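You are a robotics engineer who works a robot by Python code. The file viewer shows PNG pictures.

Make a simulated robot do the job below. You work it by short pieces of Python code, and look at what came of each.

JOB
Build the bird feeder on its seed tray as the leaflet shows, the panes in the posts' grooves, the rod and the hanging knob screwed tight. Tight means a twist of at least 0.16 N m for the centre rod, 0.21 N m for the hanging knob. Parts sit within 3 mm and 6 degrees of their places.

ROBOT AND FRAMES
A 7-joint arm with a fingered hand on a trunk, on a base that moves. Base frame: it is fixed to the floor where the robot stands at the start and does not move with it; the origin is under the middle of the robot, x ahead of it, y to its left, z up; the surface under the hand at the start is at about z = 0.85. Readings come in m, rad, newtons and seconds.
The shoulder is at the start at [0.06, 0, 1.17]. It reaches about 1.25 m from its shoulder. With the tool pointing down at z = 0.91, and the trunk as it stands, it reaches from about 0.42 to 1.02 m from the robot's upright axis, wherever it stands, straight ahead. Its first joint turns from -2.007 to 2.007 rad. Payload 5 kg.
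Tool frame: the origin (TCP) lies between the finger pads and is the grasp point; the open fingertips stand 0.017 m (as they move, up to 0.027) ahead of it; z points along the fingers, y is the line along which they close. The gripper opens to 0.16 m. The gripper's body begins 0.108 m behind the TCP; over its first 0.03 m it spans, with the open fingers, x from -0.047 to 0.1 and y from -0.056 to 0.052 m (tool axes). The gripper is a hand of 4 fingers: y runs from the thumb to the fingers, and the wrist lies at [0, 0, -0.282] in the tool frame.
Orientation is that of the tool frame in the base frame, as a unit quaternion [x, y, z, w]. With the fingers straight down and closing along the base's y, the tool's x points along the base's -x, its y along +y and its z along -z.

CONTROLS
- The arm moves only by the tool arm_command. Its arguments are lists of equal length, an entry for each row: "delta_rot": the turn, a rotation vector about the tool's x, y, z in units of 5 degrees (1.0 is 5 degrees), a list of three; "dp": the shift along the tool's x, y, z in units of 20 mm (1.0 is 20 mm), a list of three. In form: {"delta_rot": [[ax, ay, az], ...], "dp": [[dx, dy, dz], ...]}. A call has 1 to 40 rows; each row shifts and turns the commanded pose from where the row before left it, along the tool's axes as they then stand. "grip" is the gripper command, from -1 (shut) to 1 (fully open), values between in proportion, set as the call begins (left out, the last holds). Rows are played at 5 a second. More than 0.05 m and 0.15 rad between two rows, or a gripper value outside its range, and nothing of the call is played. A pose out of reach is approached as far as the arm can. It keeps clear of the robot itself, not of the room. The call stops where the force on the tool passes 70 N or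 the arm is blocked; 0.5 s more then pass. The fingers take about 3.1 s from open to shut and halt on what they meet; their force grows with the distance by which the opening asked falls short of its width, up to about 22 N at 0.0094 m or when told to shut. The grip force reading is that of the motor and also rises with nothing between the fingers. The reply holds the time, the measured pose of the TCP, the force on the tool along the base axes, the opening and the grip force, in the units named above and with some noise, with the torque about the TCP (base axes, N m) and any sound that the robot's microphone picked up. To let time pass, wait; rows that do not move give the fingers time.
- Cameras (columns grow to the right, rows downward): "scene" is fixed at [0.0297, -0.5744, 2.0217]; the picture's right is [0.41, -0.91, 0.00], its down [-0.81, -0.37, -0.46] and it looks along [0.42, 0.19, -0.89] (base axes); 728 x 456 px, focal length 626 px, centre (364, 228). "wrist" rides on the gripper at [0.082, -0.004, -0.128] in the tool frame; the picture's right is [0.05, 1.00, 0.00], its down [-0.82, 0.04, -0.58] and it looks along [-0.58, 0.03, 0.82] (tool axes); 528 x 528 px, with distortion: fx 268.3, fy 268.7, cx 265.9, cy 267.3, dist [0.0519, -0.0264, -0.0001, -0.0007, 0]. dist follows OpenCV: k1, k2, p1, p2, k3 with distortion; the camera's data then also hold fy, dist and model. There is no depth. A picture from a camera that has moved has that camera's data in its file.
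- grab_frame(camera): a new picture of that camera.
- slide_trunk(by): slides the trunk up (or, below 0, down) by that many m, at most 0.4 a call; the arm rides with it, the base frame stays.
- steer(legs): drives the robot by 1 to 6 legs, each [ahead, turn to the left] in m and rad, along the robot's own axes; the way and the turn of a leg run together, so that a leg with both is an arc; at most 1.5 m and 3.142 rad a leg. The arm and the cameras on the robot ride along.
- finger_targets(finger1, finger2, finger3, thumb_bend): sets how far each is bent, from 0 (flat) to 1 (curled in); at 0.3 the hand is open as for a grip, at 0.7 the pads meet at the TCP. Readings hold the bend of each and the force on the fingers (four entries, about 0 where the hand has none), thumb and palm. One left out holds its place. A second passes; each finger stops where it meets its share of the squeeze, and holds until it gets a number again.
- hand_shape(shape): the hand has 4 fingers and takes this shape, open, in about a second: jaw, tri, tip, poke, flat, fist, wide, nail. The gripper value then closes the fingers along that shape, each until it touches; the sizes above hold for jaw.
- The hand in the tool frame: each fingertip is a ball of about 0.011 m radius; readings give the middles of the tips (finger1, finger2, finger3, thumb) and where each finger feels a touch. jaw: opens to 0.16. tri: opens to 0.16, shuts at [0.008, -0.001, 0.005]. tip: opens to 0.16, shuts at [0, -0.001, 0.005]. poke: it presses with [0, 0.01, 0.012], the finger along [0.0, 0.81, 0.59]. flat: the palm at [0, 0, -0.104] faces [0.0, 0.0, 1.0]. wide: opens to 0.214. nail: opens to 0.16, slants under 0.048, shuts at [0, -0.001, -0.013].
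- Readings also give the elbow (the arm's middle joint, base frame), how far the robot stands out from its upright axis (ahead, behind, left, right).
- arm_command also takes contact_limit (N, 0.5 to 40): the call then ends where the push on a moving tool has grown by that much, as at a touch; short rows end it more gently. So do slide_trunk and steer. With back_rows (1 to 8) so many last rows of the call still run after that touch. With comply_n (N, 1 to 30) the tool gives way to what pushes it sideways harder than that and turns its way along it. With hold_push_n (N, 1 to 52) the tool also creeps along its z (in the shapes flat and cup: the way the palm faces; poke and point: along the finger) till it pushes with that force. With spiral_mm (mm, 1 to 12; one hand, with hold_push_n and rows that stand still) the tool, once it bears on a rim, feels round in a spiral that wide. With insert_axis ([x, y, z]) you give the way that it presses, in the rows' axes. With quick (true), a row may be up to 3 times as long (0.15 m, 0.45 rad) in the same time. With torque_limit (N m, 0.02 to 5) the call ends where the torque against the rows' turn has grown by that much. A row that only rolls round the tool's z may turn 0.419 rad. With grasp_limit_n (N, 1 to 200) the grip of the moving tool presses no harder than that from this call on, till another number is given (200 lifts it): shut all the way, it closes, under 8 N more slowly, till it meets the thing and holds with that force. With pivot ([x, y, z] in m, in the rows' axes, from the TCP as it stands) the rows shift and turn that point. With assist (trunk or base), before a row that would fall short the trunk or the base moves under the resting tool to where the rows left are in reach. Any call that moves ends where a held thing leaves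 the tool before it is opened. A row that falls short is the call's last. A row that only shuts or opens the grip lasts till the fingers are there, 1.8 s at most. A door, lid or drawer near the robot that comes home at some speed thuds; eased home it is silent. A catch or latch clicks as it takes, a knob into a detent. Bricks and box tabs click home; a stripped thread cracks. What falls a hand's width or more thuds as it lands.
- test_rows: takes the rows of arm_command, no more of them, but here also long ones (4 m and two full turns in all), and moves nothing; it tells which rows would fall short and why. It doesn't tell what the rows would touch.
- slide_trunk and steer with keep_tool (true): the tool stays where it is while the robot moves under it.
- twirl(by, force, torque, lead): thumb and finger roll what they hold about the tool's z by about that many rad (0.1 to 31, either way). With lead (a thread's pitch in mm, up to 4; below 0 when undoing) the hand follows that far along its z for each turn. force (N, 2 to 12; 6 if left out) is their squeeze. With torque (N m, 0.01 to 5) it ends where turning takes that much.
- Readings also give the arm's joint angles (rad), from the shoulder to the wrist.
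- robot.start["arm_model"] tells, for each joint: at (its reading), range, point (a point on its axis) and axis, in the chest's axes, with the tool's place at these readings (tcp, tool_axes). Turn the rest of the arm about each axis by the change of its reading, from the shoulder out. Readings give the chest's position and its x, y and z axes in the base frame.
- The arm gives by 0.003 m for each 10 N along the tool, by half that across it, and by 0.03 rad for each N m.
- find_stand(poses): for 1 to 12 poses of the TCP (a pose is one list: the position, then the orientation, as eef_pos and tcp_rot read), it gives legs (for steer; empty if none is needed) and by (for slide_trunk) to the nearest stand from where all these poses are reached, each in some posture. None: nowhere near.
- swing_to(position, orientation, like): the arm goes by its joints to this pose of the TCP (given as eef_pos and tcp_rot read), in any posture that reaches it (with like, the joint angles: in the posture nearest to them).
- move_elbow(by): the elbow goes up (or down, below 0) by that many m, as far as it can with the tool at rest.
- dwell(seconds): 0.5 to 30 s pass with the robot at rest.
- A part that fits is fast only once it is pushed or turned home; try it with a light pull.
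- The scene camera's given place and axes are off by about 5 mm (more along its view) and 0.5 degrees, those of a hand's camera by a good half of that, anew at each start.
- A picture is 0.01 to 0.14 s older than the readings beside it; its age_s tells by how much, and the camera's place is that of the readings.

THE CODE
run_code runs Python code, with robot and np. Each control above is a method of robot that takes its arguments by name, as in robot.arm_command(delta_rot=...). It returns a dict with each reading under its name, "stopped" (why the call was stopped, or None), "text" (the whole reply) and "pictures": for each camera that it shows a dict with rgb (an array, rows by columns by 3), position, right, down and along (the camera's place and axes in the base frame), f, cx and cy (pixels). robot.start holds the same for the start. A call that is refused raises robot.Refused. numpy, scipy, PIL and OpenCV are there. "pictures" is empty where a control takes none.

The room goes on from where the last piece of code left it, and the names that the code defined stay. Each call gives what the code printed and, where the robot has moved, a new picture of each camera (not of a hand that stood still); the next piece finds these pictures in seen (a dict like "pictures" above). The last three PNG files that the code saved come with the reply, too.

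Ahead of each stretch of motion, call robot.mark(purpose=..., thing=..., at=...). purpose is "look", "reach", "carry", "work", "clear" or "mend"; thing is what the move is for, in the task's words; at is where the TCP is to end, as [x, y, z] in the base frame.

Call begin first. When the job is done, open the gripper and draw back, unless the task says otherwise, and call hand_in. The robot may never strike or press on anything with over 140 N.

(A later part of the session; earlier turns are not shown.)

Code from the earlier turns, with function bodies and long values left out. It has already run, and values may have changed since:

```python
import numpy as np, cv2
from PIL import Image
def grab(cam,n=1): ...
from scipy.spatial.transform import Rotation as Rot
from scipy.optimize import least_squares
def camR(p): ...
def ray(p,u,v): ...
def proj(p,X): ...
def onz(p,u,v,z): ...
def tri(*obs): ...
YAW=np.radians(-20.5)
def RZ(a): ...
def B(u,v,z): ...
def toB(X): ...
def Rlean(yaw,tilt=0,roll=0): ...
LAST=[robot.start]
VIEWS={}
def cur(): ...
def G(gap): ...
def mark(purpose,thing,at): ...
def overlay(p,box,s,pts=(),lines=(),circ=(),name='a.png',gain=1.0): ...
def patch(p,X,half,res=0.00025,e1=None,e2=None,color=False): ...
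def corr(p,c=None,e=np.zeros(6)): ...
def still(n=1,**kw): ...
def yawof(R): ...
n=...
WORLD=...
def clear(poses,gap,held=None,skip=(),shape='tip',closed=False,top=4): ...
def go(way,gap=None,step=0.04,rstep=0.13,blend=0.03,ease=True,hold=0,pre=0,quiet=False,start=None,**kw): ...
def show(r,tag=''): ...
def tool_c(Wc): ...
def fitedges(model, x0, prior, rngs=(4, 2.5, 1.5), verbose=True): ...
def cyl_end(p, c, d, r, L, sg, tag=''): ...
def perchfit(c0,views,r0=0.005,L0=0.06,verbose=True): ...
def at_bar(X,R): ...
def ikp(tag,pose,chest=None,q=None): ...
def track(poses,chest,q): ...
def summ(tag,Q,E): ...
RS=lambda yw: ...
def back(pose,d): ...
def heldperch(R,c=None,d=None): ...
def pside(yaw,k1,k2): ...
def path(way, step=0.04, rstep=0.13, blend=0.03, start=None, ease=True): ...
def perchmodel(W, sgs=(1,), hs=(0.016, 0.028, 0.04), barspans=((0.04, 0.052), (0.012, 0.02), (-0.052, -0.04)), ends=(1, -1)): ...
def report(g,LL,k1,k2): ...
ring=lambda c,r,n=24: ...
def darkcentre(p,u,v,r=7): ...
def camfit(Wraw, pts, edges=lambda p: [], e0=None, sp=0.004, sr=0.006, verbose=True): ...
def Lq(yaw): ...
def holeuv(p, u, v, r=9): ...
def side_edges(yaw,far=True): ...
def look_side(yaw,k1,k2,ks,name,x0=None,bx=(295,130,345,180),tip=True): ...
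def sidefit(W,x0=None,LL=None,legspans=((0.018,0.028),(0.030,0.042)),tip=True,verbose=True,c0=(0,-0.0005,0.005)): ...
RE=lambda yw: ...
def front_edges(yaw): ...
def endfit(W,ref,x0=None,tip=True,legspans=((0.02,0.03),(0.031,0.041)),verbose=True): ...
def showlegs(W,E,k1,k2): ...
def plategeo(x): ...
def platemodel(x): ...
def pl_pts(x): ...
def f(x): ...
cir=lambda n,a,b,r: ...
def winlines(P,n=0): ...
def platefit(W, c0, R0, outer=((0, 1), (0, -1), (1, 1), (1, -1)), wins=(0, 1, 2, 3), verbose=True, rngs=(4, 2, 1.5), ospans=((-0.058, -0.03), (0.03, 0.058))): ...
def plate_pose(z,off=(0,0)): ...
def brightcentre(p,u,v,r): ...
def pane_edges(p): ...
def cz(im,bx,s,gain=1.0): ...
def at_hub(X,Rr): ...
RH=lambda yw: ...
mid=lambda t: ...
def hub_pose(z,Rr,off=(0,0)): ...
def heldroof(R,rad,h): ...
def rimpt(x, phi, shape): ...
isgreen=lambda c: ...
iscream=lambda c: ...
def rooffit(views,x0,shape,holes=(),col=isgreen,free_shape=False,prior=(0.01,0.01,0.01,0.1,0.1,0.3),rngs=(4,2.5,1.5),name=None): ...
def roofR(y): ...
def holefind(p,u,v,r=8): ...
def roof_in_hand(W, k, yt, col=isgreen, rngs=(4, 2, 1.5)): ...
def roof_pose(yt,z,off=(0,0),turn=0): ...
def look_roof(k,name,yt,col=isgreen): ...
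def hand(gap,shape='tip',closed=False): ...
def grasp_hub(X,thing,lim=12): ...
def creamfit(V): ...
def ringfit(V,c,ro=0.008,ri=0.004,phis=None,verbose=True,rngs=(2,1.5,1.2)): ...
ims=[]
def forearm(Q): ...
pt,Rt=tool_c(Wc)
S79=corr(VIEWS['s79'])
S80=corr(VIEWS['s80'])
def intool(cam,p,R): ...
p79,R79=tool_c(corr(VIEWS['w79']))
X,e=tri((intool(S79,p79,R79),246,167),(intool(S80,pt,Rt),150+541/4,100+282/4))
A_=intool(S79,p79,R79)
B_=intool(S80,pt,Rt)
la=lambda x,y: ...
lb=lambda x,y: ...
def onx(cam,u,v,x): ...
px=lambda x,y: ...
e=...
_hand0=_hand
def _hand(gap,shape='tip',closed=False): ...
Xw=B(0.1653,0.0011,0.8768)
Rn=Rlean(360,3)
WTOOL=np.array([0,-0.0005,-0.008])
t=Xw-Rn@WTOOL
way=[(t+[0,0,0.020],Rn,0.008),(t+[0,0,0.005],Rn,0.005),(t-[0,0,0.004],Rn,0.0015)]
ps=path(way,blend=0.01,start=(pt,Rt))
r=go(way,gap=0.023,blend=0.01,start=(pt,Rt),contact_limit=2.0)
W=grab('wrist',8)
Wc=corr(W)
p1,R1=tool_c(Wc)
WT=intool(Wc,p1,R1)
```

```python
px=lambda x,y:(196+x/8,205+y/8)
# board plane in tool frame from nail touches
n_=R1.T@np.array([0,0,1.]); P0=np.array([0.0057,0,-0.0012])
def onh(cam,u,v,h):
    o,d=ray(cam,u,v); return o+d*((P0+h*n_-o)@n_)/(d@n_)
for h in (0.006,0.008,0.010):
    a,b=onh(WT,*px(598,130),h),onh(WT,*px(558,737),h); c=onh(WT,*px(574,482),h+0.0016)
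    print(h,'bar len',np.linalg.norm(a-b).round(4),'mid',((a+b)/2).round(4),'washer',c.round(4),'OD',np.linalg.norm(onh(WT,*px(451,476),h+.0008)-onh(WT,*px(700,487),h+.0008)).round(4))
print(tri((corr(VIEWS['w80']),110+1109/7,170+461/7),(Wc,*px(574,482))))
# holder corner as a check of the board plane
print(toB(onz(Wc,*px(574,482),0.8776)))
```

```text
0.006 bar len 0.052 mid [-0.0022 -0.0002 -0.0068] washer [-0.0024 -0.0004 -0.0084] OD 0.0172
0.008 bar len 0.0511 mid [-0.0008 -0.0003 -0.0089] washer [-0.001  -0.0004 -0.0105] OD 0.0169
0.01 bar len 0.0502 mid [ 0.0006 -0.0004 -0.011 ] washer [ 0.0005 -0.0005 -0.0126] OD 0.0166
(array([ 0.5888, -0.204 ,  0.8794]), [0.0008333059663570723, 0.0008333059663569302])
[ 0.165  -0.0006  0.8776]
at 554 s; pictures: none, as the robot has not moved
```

```python
mark('reach','washer',cur()[0])
r=still(3,grip=-1,grasp_limit_n=5); show(r); print(r['fingertips'],r.get('touch'))
W=grab('wrist',8); VIEWS['w82']=W; Wc=corr(W); p1,R1=tool_c(Wc); print(toB(p1))
WT=intool(Wc,p1,R1)
im=overlay(WT,(196,205,336,325),8,lines=[],name='a.png',gain=1.8)
```

```text
t 555.0 stop:  | tips [0.1652 0.0003 0.8629] yaw -0.1 F [-0.6, -0.9, 3.9] M [-0.37, 0.13, 0.0] gap 0.0124 ff [1.7, 0.0, 1.7, 0.1, 0.0, 0.1] q [-0.14  1.   -0.66  1.5  -2.45 -0.94 -1.96]
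    {'mean force': [0.03, 0.21, 2.23]}
[[0.0304, 0.12, -0.0102], [0.0, 0.0142, -0.0133], [-0.03, 0.1158, -0.0071], [0.0007, -0.0203, -0.0152]] [[0.0309, 0.1177, -0.0007], None, [-0.0306, 0.116, 0.0014], None]
[ 0.1655 -0.0012  0.8679]
at 555 s; pictures: scene, wrist, a.png
```

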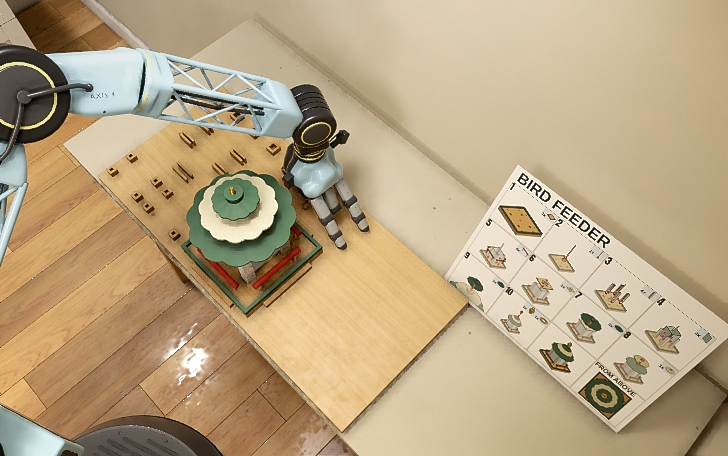

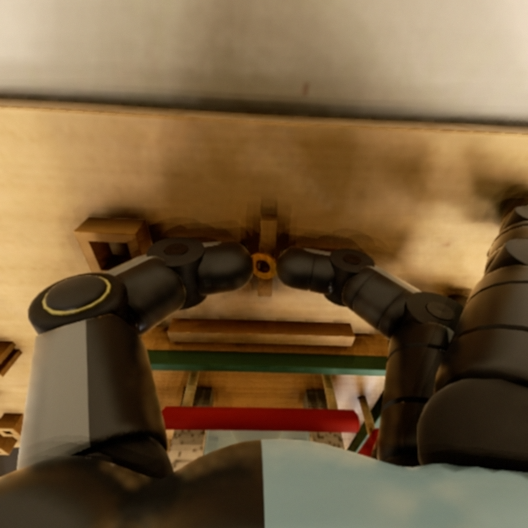

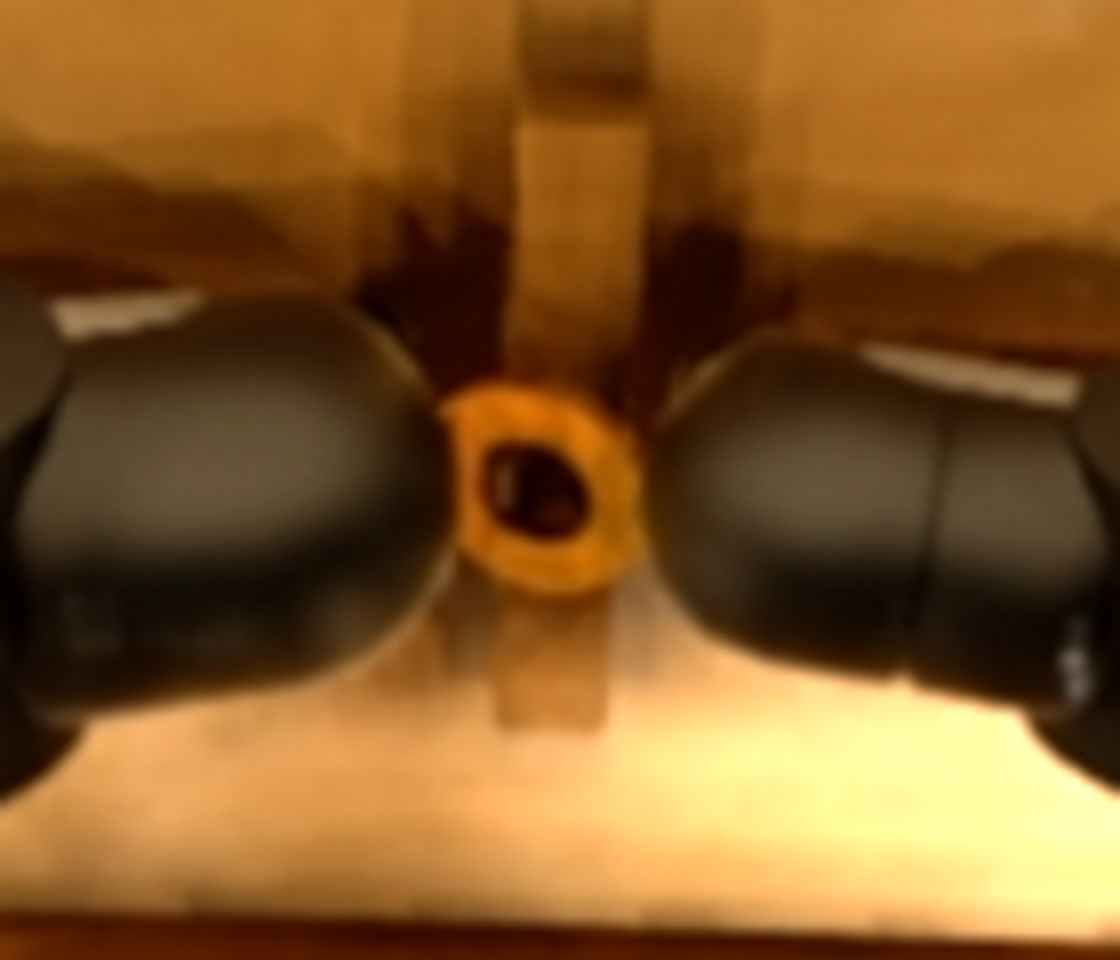

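```python
print(LAST[0]['text'])
g=robot.grab_frame(camera='wrist'); print(g.keys()); print(g['text'][:600])
W=grab('wrist',12); VIEWS['w83']=W; Wc=corr(W); p1,R1=tool_c(Wc); WT=intool(Wc,p1,R1)
def wring(x,r,ph,dz=0):
    Rw=Rot.from_rotvec([x[3],x[4],0]).as_matrix(); return x[:3]+Rw@np.array([r*np.cos(ph),r*np.sin(ph),dz])
def washerfit(WT,x0,ro=0.00825,ri=0.0042,outer=None,sig=(0.003,0.003,0.0015,0.5,0.5),mode='rgb'):
    inner=np.radians(np.arange(0,360,30)); outer=np.radians(np.r_[-40:41:20,140:221:20]) if outer is None else np.radians(outer)
    def model(x):
        return [(WT,wring(x,ri,f-0.2),wring(x,ri,f+0.2),mode,0.3,'i') for f in inner]+[(WT,wring(x,ro,f-0.12),wring(x,ro,f+0.12),mode,0.3,'o') for f in outer]
    return fitedges(model,x0,lambda x:(x-x0)/sig,rngs=(3,2,1.5),verbose=True)
x,sd=washerfit(WT,np.array([-0.001,-0.0025,-0.012,-0.5,0]),outer=np.r_[-40:61:20,110:221:20]); print(x,np.degrees(x[3:]),sd)
ph=np.linspace(0,2*np.pi,25)
overlay(WT,(226,230,306,300),14,lines=[[wring(x,r_,f) for f in ph] for r_ in (0.00825,0.0042)],name='a.png',gain=1.8)
```

```text
t: 555.0
eef_pos: [0.5892, -0.2053, 0.8675]
tcp_rot: [0.984, -0.177, -0.026, -0.001]
force: [-0.6, -0.9, 3.9]
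mean force: [0.03, 0.21, 2.23]
moment: [-0.37, 0.13, 0.0]
finger_gap: 0.0124
gripper_force: 4.6
shape: nail
bend: [0.06, 0.73, 0.08, 0.57]
finger forces: [1.7, 0.0, 1.7, 0.1, 0.0, 0.1]
fingertips: [[0.0304, 0.12, -0.0102], [0.0, 0.0142, -0.0133], [-0.03, 0.1158, -0.0071], [0.0007, -0.0203, -0.0152]]
touch: [[0.0309, 0.1177, -0.0007], -, [-0.0306, 0.116, 0.0014], -]
joint angles: [-0.138, 1.002, -0.66, 1.497, -2.452, -0.939, -1.958]
elbow: [0.3085, 0.0314, 1.4126]
joints allow a turn about the tool's z of: [5.236, -1.222]
trunk travel left (down, up): [-0.527, 0.463]
robot x, y, heading: [-0.1921, 0.0014, -0.003]
stands out: [0.891, 0.31, 0.35, 0.35]
chest position: [-0.1902, -0.0001, 1.1723]
chest axes: [[1.0, -0.0001, 0.0001], [0.0001, 1.0, -0.0001], [-0.0001, 0.0001, 1.0]]
dict_keys(['stopped', 'text', 'taken', 'pictures'])
taken
edges [('i', 0.2), ('i', -0.0), ('i', 0.2), ('i', 0.2), ('i', 0.0), ('i', 0.1), ('i', 0.2), ('i', -0.1), ('i', -0.0), ('i', 0.5), ('i', 0.1), ('i', 0.1), ('o', -0.2), ('o', -0.1), ('o', 0.2), ('o', -0.1), ('o', -0.1), ('o', 0.0), ('o', -1.2), ('o', 0.4), ('o', 0.1), ('o', -0.2), ('o', -0.1), ('o', 0.0)]
[-0.001  -0.0031 -0.0118 -0.3645  0.0401] [-20.8854   2.2959] [0.0008 0.0001 0.0012 0.0235 0.0207]
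at 555 s; pictures: a.png
```

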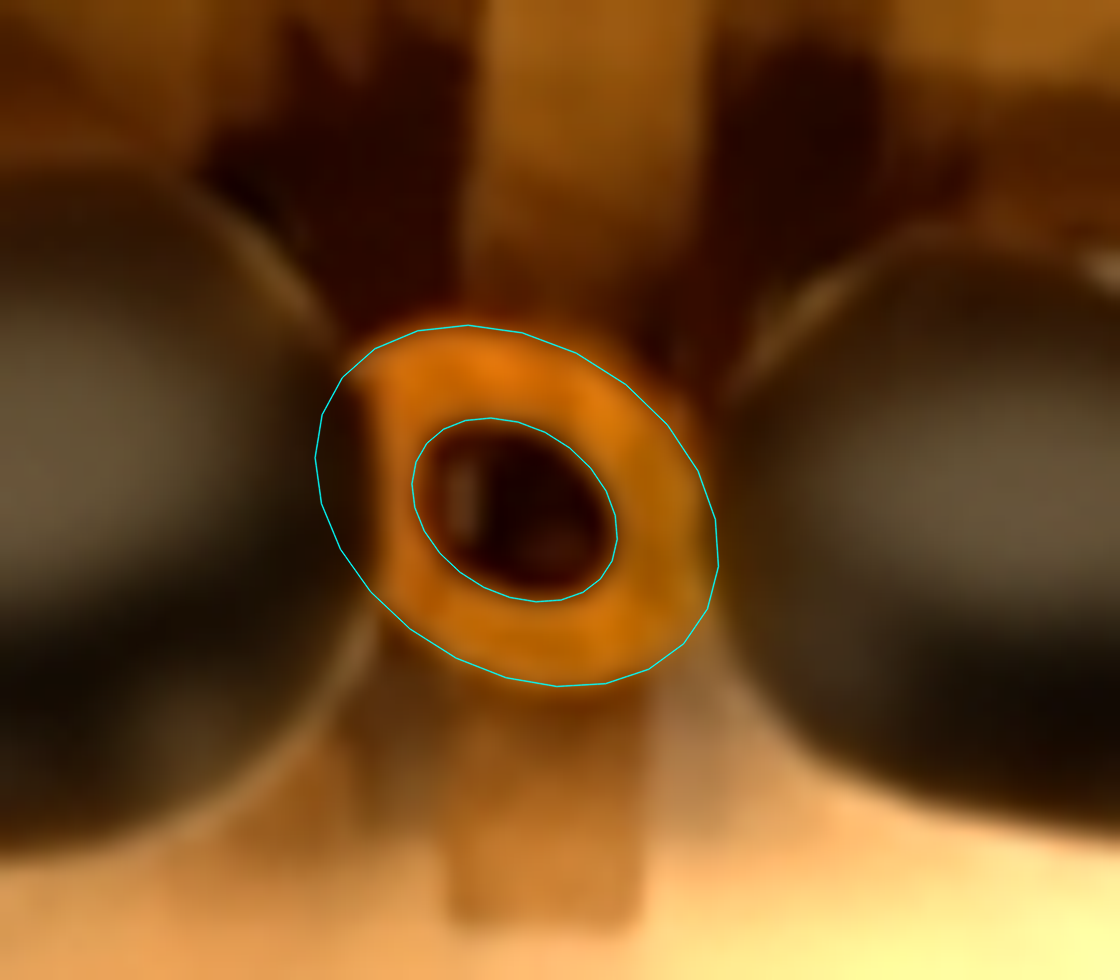

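```python
import matplotlib
from scipy.special import erf
ims=[]
def vpatch(V,X,e1,h1=0.032,h2=0.016):
    I,aa,bb=patch(V,X,(h1,h2),res=0.0002,e1=e1,e2=np.array([0,0,-1.]),color=True); return I
U_,V_=RZ(YAW)[:,0],RZ(YAW)[:,1]
res=[]
for k in ('w62','w67','w68','w69','w72','w73','w76','w77','w22','w23','w24','w28','w29','w13','w16','w19','w8','w9','w11','w15'):
    V=corr(VIEWS[k]); 
    if 'f32' not in V: V['f32']=V['rgb'].astype(np.float32)
    cb=toB(V['position']); sgn=np.sign(cb[1]); ang=np.degrees(np.arctan2(abs(cb[1]),cb[2]-0.875))
    if ang<15: continue
    I=vpatch(V,B(0.1653,sgn*0.004,0.874),U_); im=np.clip(I,0,255).astype(np.uint8).copy(); cv2.putText(im,'%s %.0f'%(k,ang),(3,14),0,0.5,(255,0,0),1); ims.append(im)
n=len(ims); ims+=[np.zeros_like(ims[0])]*(-n%4)
Image.fromarray(np.vstack([np.hstack(ims[i:i+4]) for i in range(0,len(ims),4)])).save('a.png')
```

```text
Traceback (most recent call last):
  File "code214", line 1, in <module>
    import matplotlib
ModuleNotFoundError: No module named 'matplotlib'
at 555 s; pictures: none, as the robot has not moved
```

```python
from scipy.special import erf
ims=[]
def vpatch(V,X,e1,h1=0.036,h2=0.022):
    I,aa,bb=patch(V,X,(h1,h2),res=0.0002,e1=e1,e2=np.array([0,0,-1.]),color=True); return I
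U_,V_=RZ(YAW)[:,0],RZ(YAW)[:,1]
VP={}
for k in ('w62','w67','w68','w69','w72','w73','w76','w77','w22','w23','w24','w28','w29','w13','w16','w19','w8','w9','w11','w15'):
    V=corr(VIEWS[k]); 
    if 'f32' not in V: V['f32']=V['rgb'].astype(np.float32)
    cb=toB(V['position']); sgn=np.sign(cb[1]); ang=np.degrees(np.arctan2(abs(cb[1]),cb[2]-0.875))
    if ang<15: continue
    I=vpatch(V,B(0.1653,sgn*0.004,0.874),U_); VP[k]=I; im=np.clip(I,0,255).astype(np.uint8).copy(); cv2.putText(im,'%s %.0f'%(k,ang),(3,14),0,0.5,(255,0,0),1); ims.append(im)
n=len(ims); ims+=[np.zeros_like(ims[0])]*(-n%4)
Image.fromarray(np.vstack([np.hstack(ims[i:i+4]) for i in range(0,len(ims),4)])).save('a.png')
```

```text
at 555 s; pictures: a.png
```

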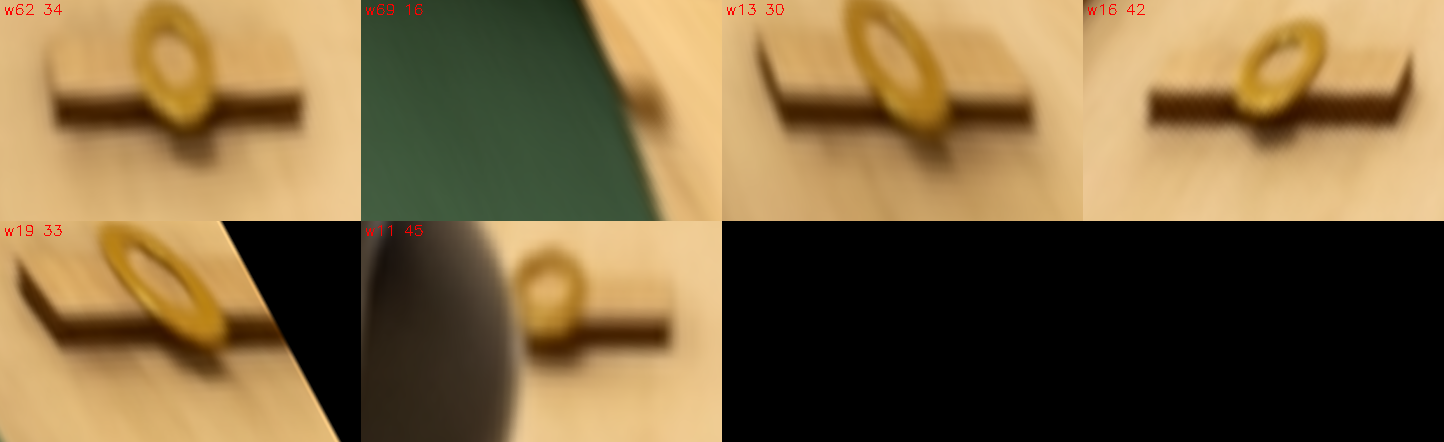

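```python
for k,(c0_,c1_) in dict(w62=(235,285),w13=(245,290),w16=(225,280),w19=(75,125),w11=(255,290)).items():
    pr=VP[k][:,c0_:c1_,0].mean(1); z=np.arange(len(pr))*0.2; i=np.argmin(pr); sl=slice(max(0,i-40),i+40)
    f=lambda a:(a[0]+(a[1]-a[0])*0.5*(1+erf((z-a[3])/a[5]/1.414))+(a[2]-a[1])*0.5*(1+erf((z-a[4])/a[5]/1.414))-pr)[sl]
    s=least_squares(f,[pr[i-35],pr[i],pr[i+35],z[i]-3,z[i]+3,1.2]); print(k,'h %.2f'%(s.x[4]-s.x[3]),s.x.round(1))
```

```text
w62 h 6.45 [222.2  64.6 203.9  19.   25.5   1.7]
w13 h 5.08 [216.   46.1 167.8  20.1  25.2   1.9]
w16 h 6.52 [213.7  67.2 204.4  18.9  25.4   1.3]
w19 h 6.44 [216.1  55.4 178.   19.   25.4   1.7]
w11 h 5.26 [221.   39.4 219.3  20.1  25.3   2. ]
at 555 s; pictures: none, as the robot has not moved
```

```python
mark('mend','washer',cur()[0])
r=still(1,grip=G(0.021)); show(r); print(r['fingertips'],r.get('touch'))
W=grab('wrist',12); VIEWS['w84']=W; Wc=corr(W); p1,R1=tool_c(Wc); print(toB(p1))
WT=intool(Wc,p1,R1)
im=overlay(WT,(196,205,336,325),8,lines=[],name='a.png',gain=1.8)
```

```text
t 556.4 stop:  | tips [0.1658 0.003  0.8611] yaw -0.1 F [0.4, 0.2, 0.5] M [0.0, -0.01, 0.0] gap 0.0214 ff [0.1, 0.3, 0.1, 0.1, 0.2, 0.0] q [-0.14  1.   -0.66  1.5  -2.45 -0.94 -1.96]
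    {'mean force': [0.03, -0.52, 2.6]}
[[0.0304, 0.1225, -0.0127], [0.0002, 0.0209, -0.0115], [-0.0294, 0.1256, -0.0148], [0.0001, -0.0228, -0.0145]] None
[0.166  0.0015 0.8661]
at 556 s; pictures: scene, wrist, a.png
```

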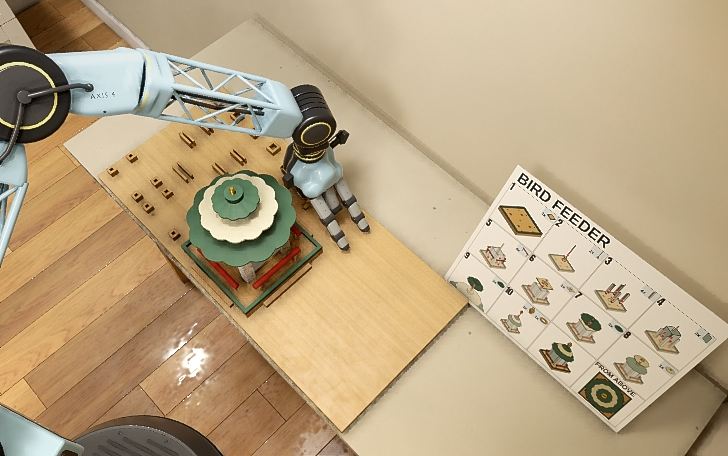

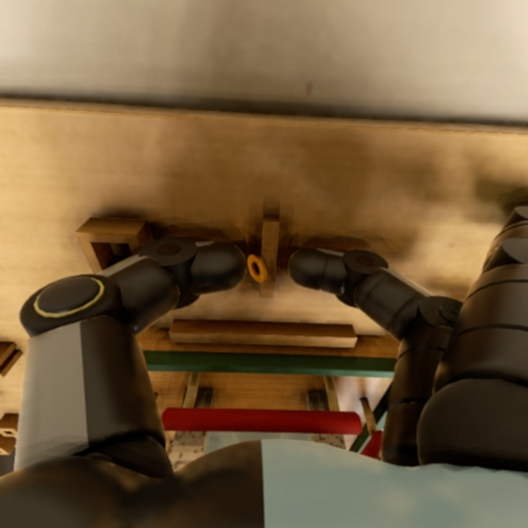

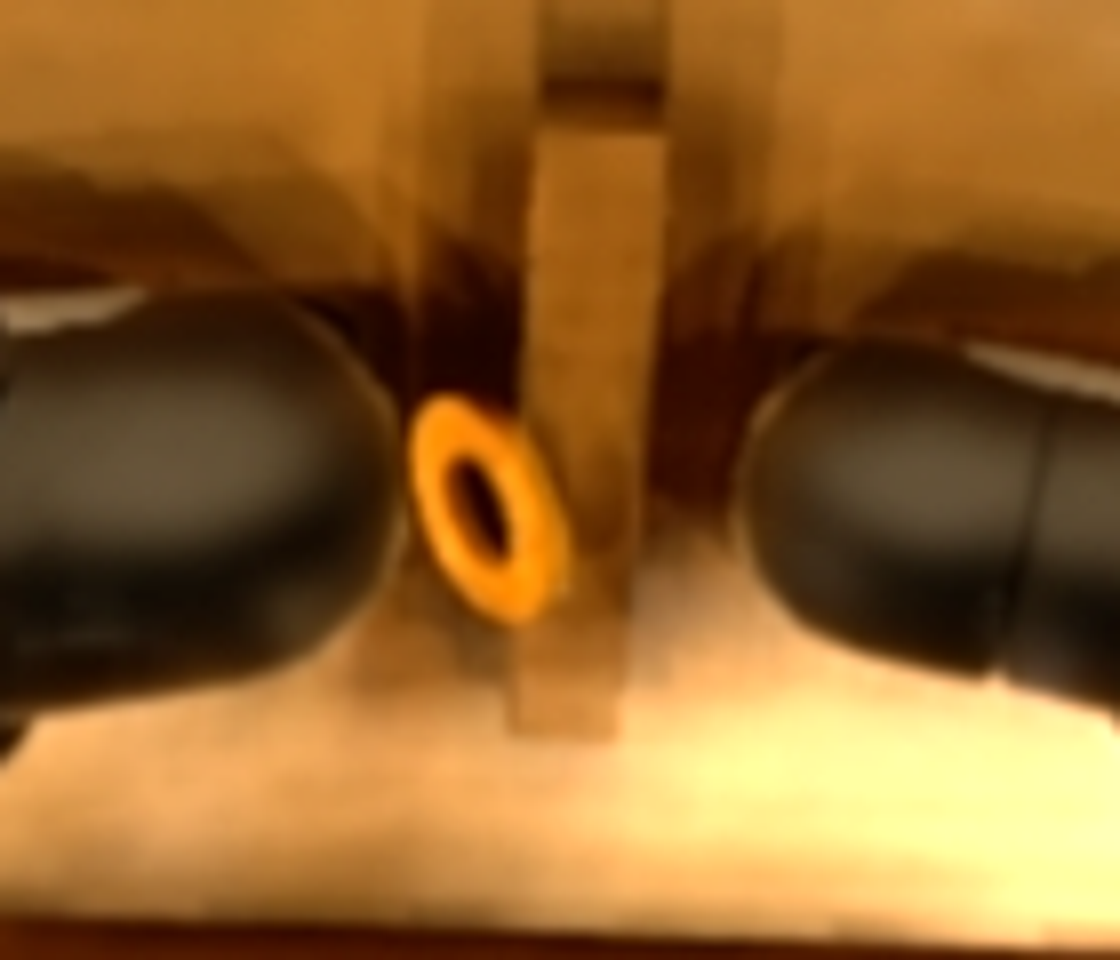

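```python
n_=R1.T@np.array([0,0,1.]); P0=np.array([0.0057,0,-0.0010])
for ro in (0.008,0.0085):
    x,sd=washerfit(WT,np.array([-0.002,-0.0065,-0.009,-1.0,0]),ro=ro,ri=ro/2,outer=np.r_[-120:21:20,150:231:20],sig=(0.003,0.003,0.003,0.5,0.2)); print(ro,x[:3],np.degrees(x[3:]),sd)
    low=wring(x,ro,-np.pi/2,0.0016); print(' lower underside edge',low,'height',(low-P0)@n_,'top',wring(x,ro,np.pi/2),(wring(x,ro,np.pi/2)-P0)@n_)
px=lambda x,y:(196+x/8,205+y/8)
for q_ in [(533,132),(668,136),(508,735),(619,738)]: print('bar corner',onh(WT,*px(*q_),0.006).round(4))
ph=np.linspace(0,2*np.pi,25)
overlay(WT,(226,230,306,300),14,lines=[[wring(x,r_,f) for f in ph] for r_ in (ro,ro/2)]+[[wring(x,ro,f,0.0016) for f in ph]],name='a.png',gain=1.5)
# board edge
for q_ in [(150,104),(264,111),(400,119)]: print('board edge',onh(WT,*q_,0).round(4))
print('holder',[onh(WT,*q_,0.012).round(4) for q_ in [(76,230),(139,233)]])
Image.fromarray(cz(W['rgb'],(60,80,460,360),3,1.2)).save('b.png')
```

```text
edges [('i', 0.0), ('i', 0.1), ('i', 0.2), ('i', 0.1), ('i', -0.3), ('i', 0.6), ('i', 0.2), ('i', 0.2), ('i', 0.2), ('i', 0.1), ('i', 0.3), ('i', 0.2), ('o', 0.0), ('o', -0.0), ('o', -0.1), ('o', -0.1), ('o', -0.1), ('o', -0.1), ('o', 0.1), ('o', -0.1), ('o', 0.0), ('o', -0.1), ('o', -0.2), ('o', -0.2), ('o', -0.1)]
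0.008 [-0.0033 -0.0069 -0.011 ] [-53.6133   1.1684] [0.001  0.0001 0.0015 0.0146 0.0164]
 lower underside edge [-0.0032 -0.0103 -0.0036] height 0.003043070165628873 top [-0.0033 -0.0021 -0.0175] 0.01689840456367967
edges [('i', 0.0), ('i', 0.1), ('i', 0.2), ('i', 0.2), ('i', -0.2), ('i', 0.8), ('i', 0.2), ('i', 0.1), ('i', 0.1), ('i', 0.1), ('i', 0.3), ('i', 0.2), ('o', -0.0), ('o', -0.0), ('o', -0.0), ('o', -0.0), ('o', 0.0), ('o', -0.1), ('o', 0.1), ('o', -0.1), ('o', 0.2), ('o', 0.0), ('o', -0.2), ('o', -0.3), ('o', -0.1)]
0.0085 [-0.0074 -0.0069 -0.0053] [-53.7889   1.8166] [0.0011 0.0001 0.0016 0.0147 0.0161]
 lower underside edge [-0.0072 -0.0106  0.0025] height -0.0028244869912848764 top [-0.0075 -0.0019 -0.0122] 0.011867858886040441
bar corner [ 0.0233 -0.0043 -0.0079]
bar corner [ 0.0234  0.004  -0.0079]
bar corner [-0.0284 -0.0039 -0.0053]
bar corner [-0.0283  0.0046 -0.0052]
board edge [ 0.0691 -0.0504 -0.0045]
board edge [ 0.0693 -0.0058 -0.0043]
board edge [ 0.0691  0.0492 -0.0041]
holder [array([ 0.0169, -0.0913, -0.014 ]), array([ 0.0169, -0.0628, -0.0139])]
at 556 s; pictures: a.png, b.png
```

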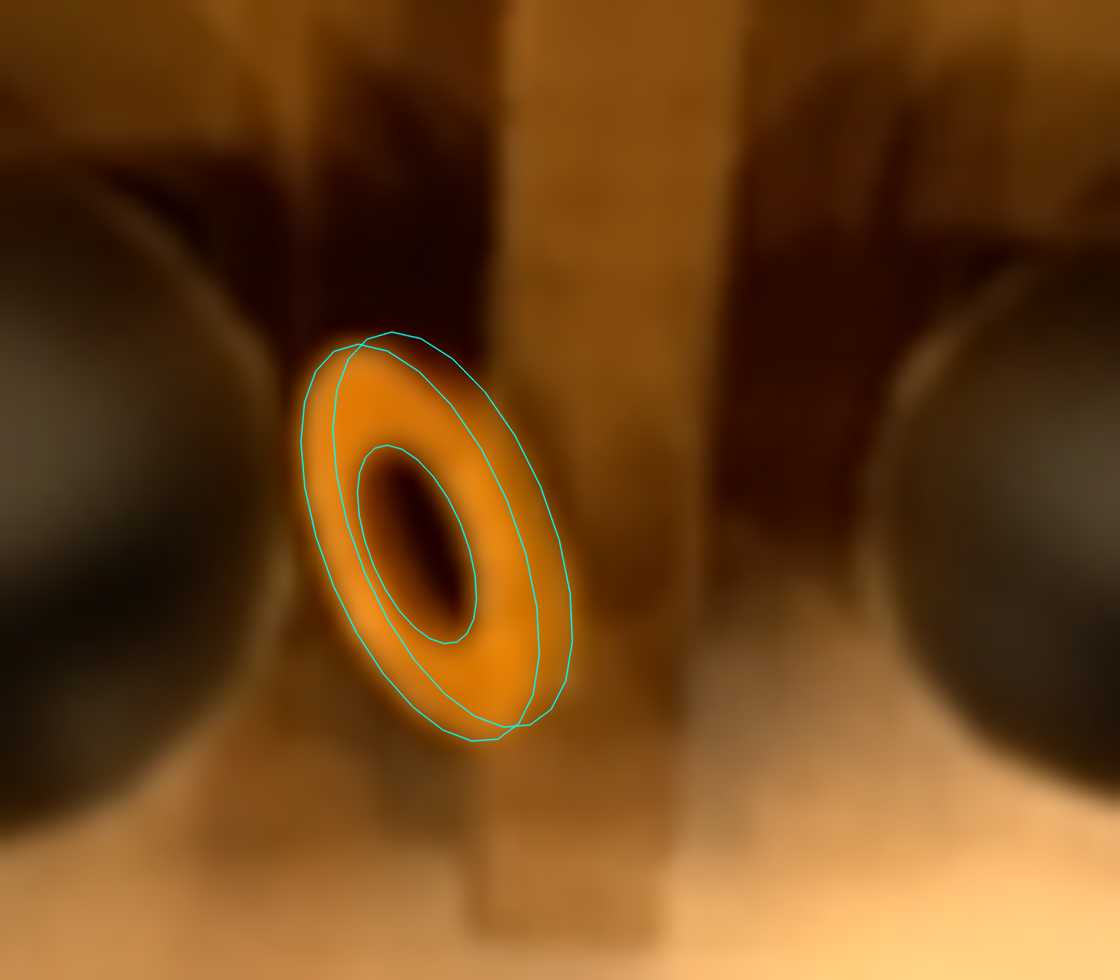

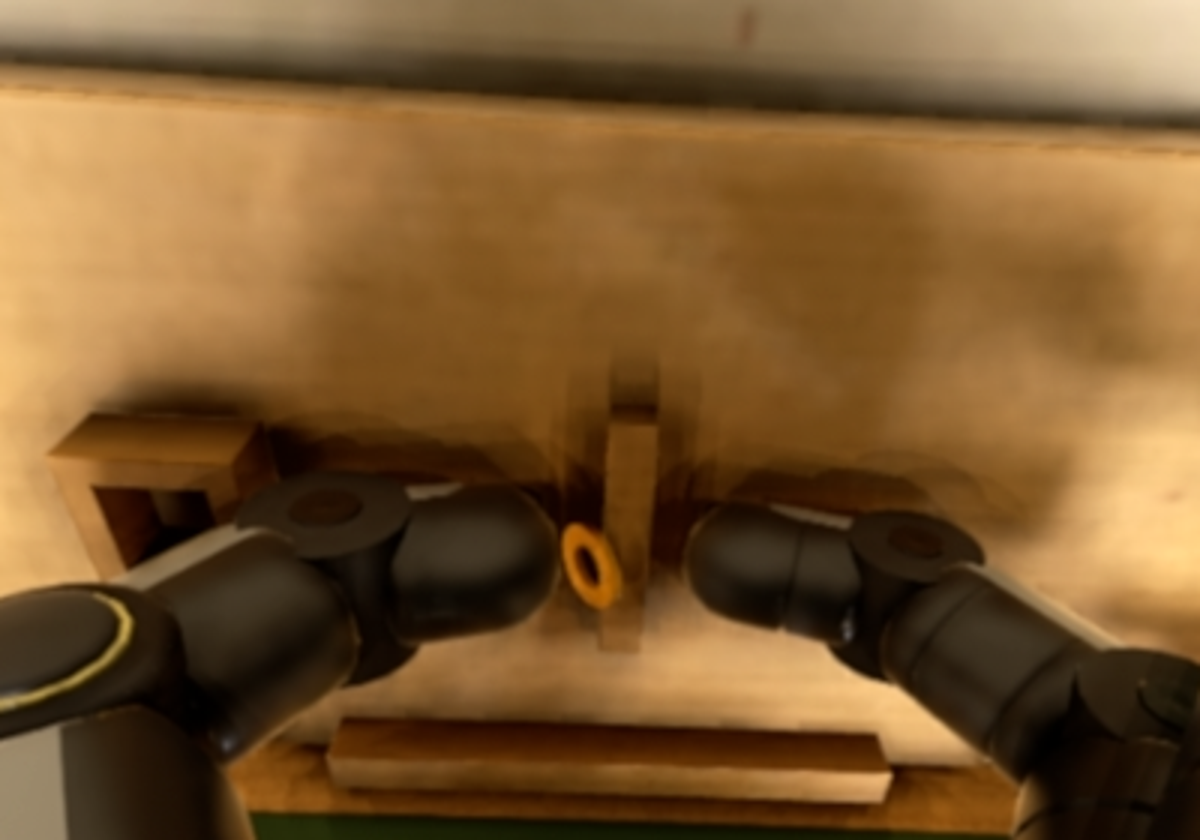

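```python
WORLD['bar']=(0.1655,0,0.025,0.004,0.87,0.878)
p,R=cur(); Rn=R@Rot.from_euler('y',np.radians(-2)).as_matrix()
print('tilt check',np.degrees(np.arcsin(-(Rn[:,2]@U_))),np.degrees(np.arcsin(-(R[:,2]@U_))))
assert -(Rn[:,2]@U_)>-(R[:,2]@U_)
a=p-U_*0.0045-V_*0.002+[0,0,0.0008]; b=p-U_*0.0047-V_*0.0083+[0,0,0.0008]
clear(path([(a,Rn),(b,Rn)],start=(p,R)),0.021,shape='nail',skip=('board','bar'),top=3)
mark('mend','washer',b)
r=go([(a,Rn,0.003),(b,Rn,0.002)],blend=0.01,start=(p,R),contact_limit=3,hold=1); print(r['fingertips'],r.get('touch'))
W=grab('wrist',10); VIEWS['w85']=W; Wc=corr(W); p1,R1=tool_c(Wc); print(toB(p1))
WT=intool(Wc,p1,R1)
im=overlay(WT,(196,205,336,325),8,lines=[],name='a.png',gain=1.8)
```

```text
tilt check 4.979930930574324 2.9799316854150675
clearance: [('holder1', 'thumb', -1, 0.0), ('rbig1', 'block', 8, 0.0), ('rim1', 'idle', 23, 2.0)] rows 3
 t 558.5 stop:  | tips [ 0.1586 -0.005   0.8633] yaw -0.1 F [-0.3, 0.7, 0.2] M [-0.16, 0.02, -0.02] gap 0.0218 ff [0.8, 0.0, 0.0, 0.0, 0.8, 0.0] q [-0.13  1.01 -0.66  1.48 -2.47 -0.99 -1.96]
[[0.0305, 0.1204, -0.0111], [0.0002, 0.0209, -0.0115], [-0.0294, 0.1256, -0.0148], [0.0004, -0.0243, -0.0144]] [[0.0307, 0.1201, -0.0015], None, None, [0.0023, -0.0134, -0.008]]
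[ 0.1591 -0.0065  0.8683]
at 559 s; pictures: scene, wrist, a.png
```

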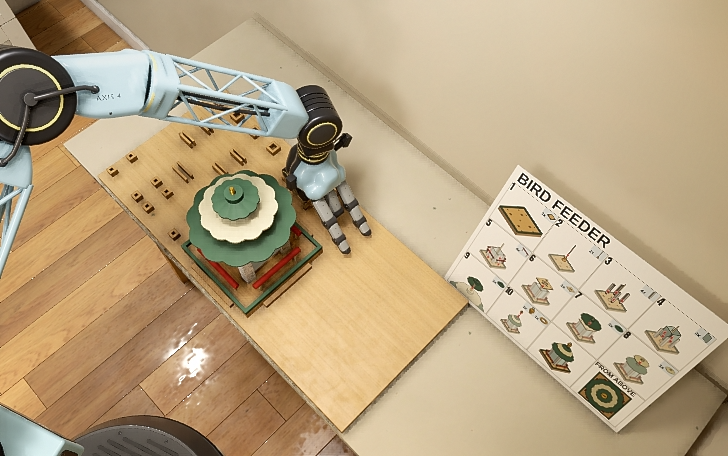

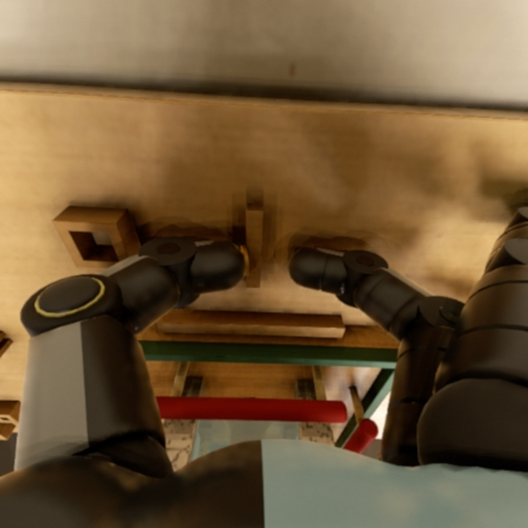

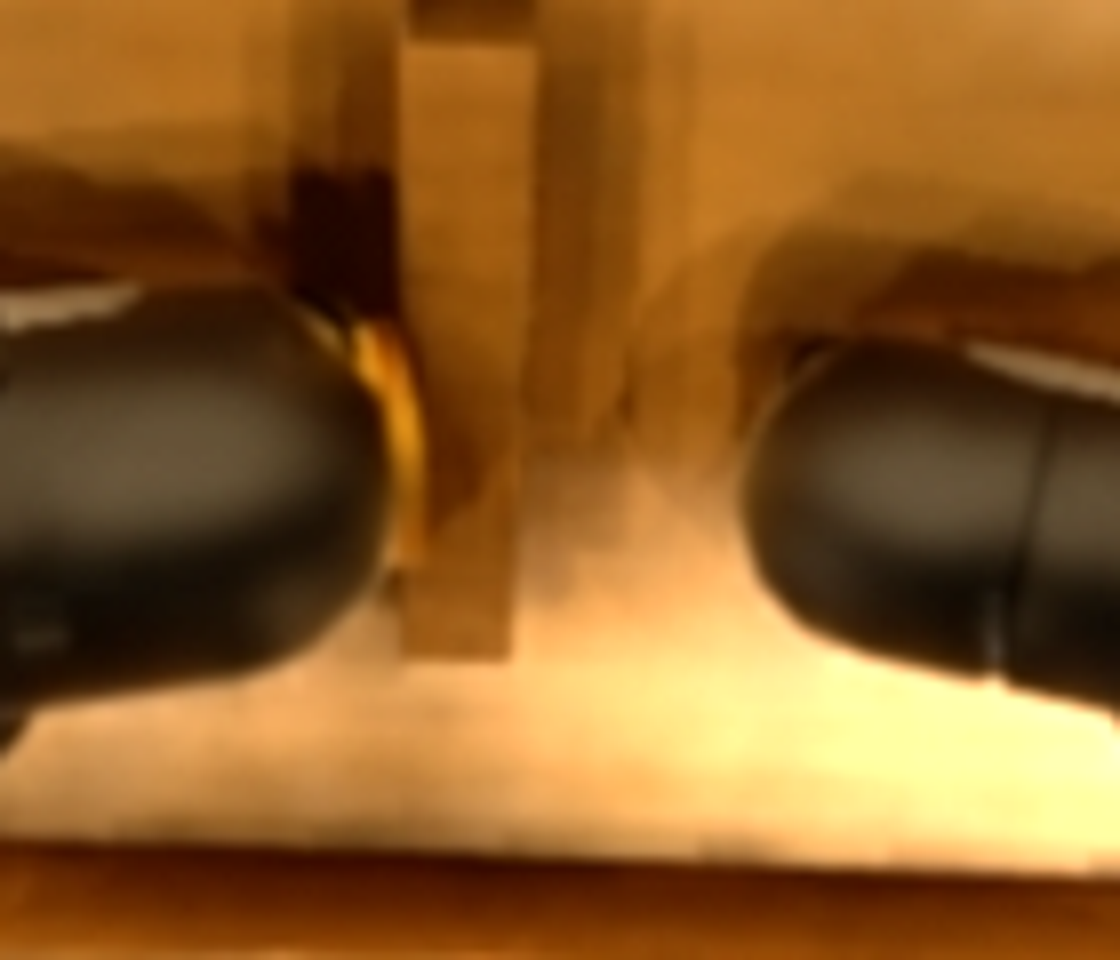

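```python
p,R=cur(); Rn=R@Rot.from_euler('y',np.radians(4)).as_matrix()
b=p+U_*0.027-V_*0.0001
mark('mend','washer',b)
r=go([(b,Rn,0.004)],start=(p,R),contact_limit=5,hold=0); print(r['fingertips'],r.get('touch'))
W=grab('wrist',10); VIEWS['w86']=W; Wc=corr(W); p1,R1=tool_c(Wc); print(toB(p1))
WT=intool(Wc,p1,R1)
im=overlay(WT,(196,205,336,325),8,lines=[],name='a.png',gain=1.8)
```

```text
t 561.2 stop:  | tips [ 0.1879 -0.0056  0.8643] yaw 0.0 F [1.1, 3.3, 1.9] M [0.0, -0.01, 0.02] gap 0.0212 ff [0.1, 0.1, 0.1, 0.1, 2.9, 0.0] q [-0.12  1.02 -0.66  1.46 -2.44 -0.93 -1.97]
[[0.0306, 0.1248, -0.0154], [0.0002, 0.0209, -0.0115], [-0.0294, 0.1256, -0.0148], [0.0001, -0.0228, -0.0137]] [None, None, None, [0.0002, -0.0132, -0.0085]]
[ 0.188  -0.0071  0.8693]
at 561 s; pictures: scene, wrist, a.png
```

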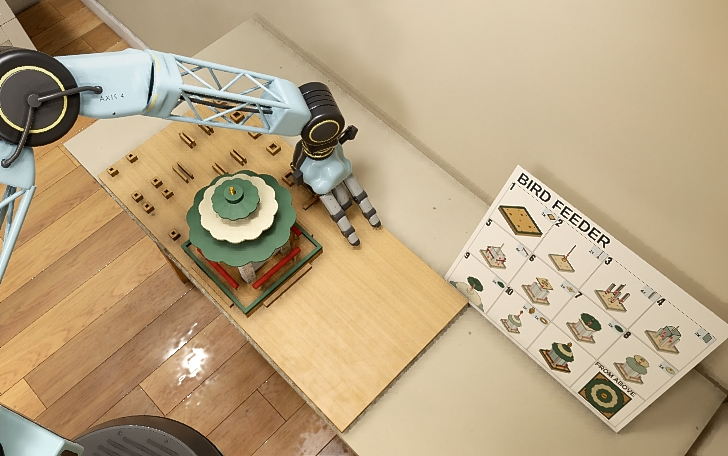

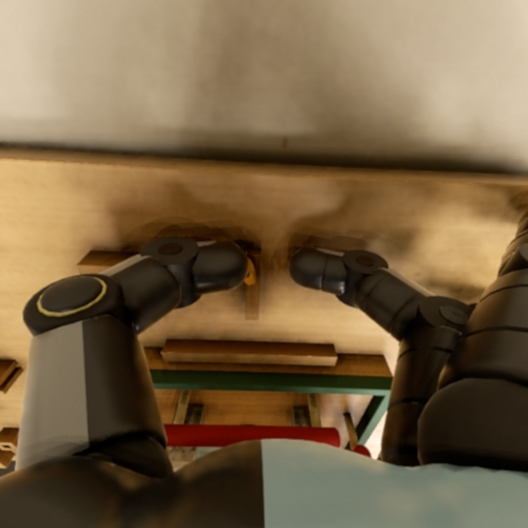

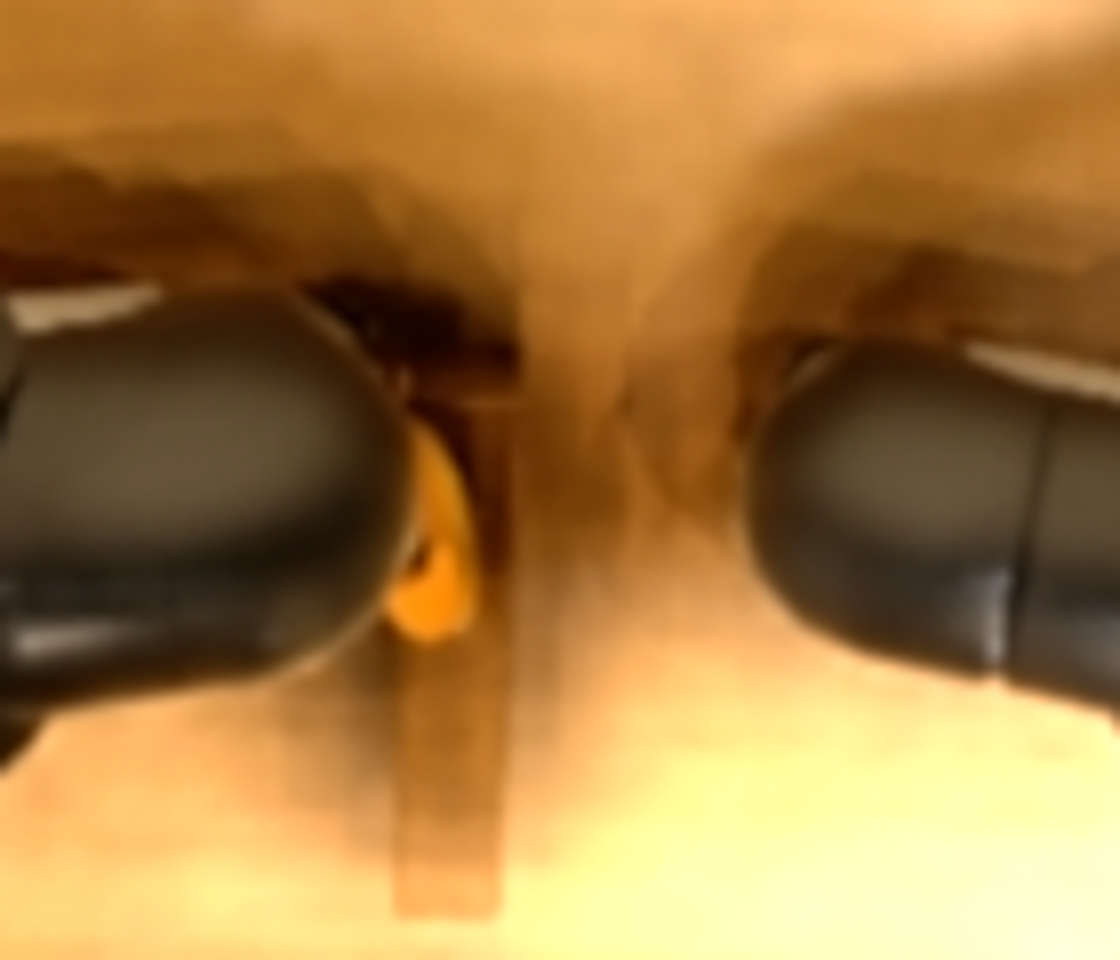

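```python
p,R=cur(); Rn=R@Rot.from_euler('y',np.radians(-3)).as_matrix()
a=p+V_*0.0045+[0,0,0.003]; b=p+V_*0.003-U_*0.008+[0,0,0.009]; c=p+V_*0.0005-U_*0.023+[0,0,0.009]
way=[(a,R,0.004),(b,Rn,0.007),(c,Rn,0.007)]
clear(path(way,start=(p,R),blend=0.01),0.021,shape='nail',skip=('board','bar'),top=3)
mark('mend','washer',c)
r=go(way,blend=0.01,start=(p,R),hold=1); print(r['fingertips'],r.get('touch'))
W=grab('wrist',10); VIEWS['w87']=W; Wc=corr(W); p1,R1=tool_c(Wc); print(toB(p1))
WT=intool(Wc,p1,R1)
im=overlay(WT,(196,185,336,325),7,lines=[],name='a.png',gain=1.5)
```

```text
clearance: [('holder1', 'thumb', 6, 2.0), ('rbig1', 'block', 9, 7.0), ('rbig1', 'palm', 26, 7.0)] rows 7
 t 563.0 stop:  | tips [ 0.1635 -0.005   0.8728] yaw 0.1 F [-0.5, -1.1, -0.5] M [0.05, 0.01, -0.01] gap 0.0208 ff [0.0, 0.0, 0.0, 0.0, 0.0, 0.0] q [-0.13  1.   -0.66  1.48 -2.46 -0.98 -1.96]
[[0.0306, 0.1248, -0.0154], [0.0002, 0.0209, -0.0115], [-0.0294, 0.1256, -0.0148], [0.0001, -0.0228, -0.0137]] None
[ 0.1639 -0.0065  0.8778]
at 563 s; pictures: scene, wrist, a.png
```

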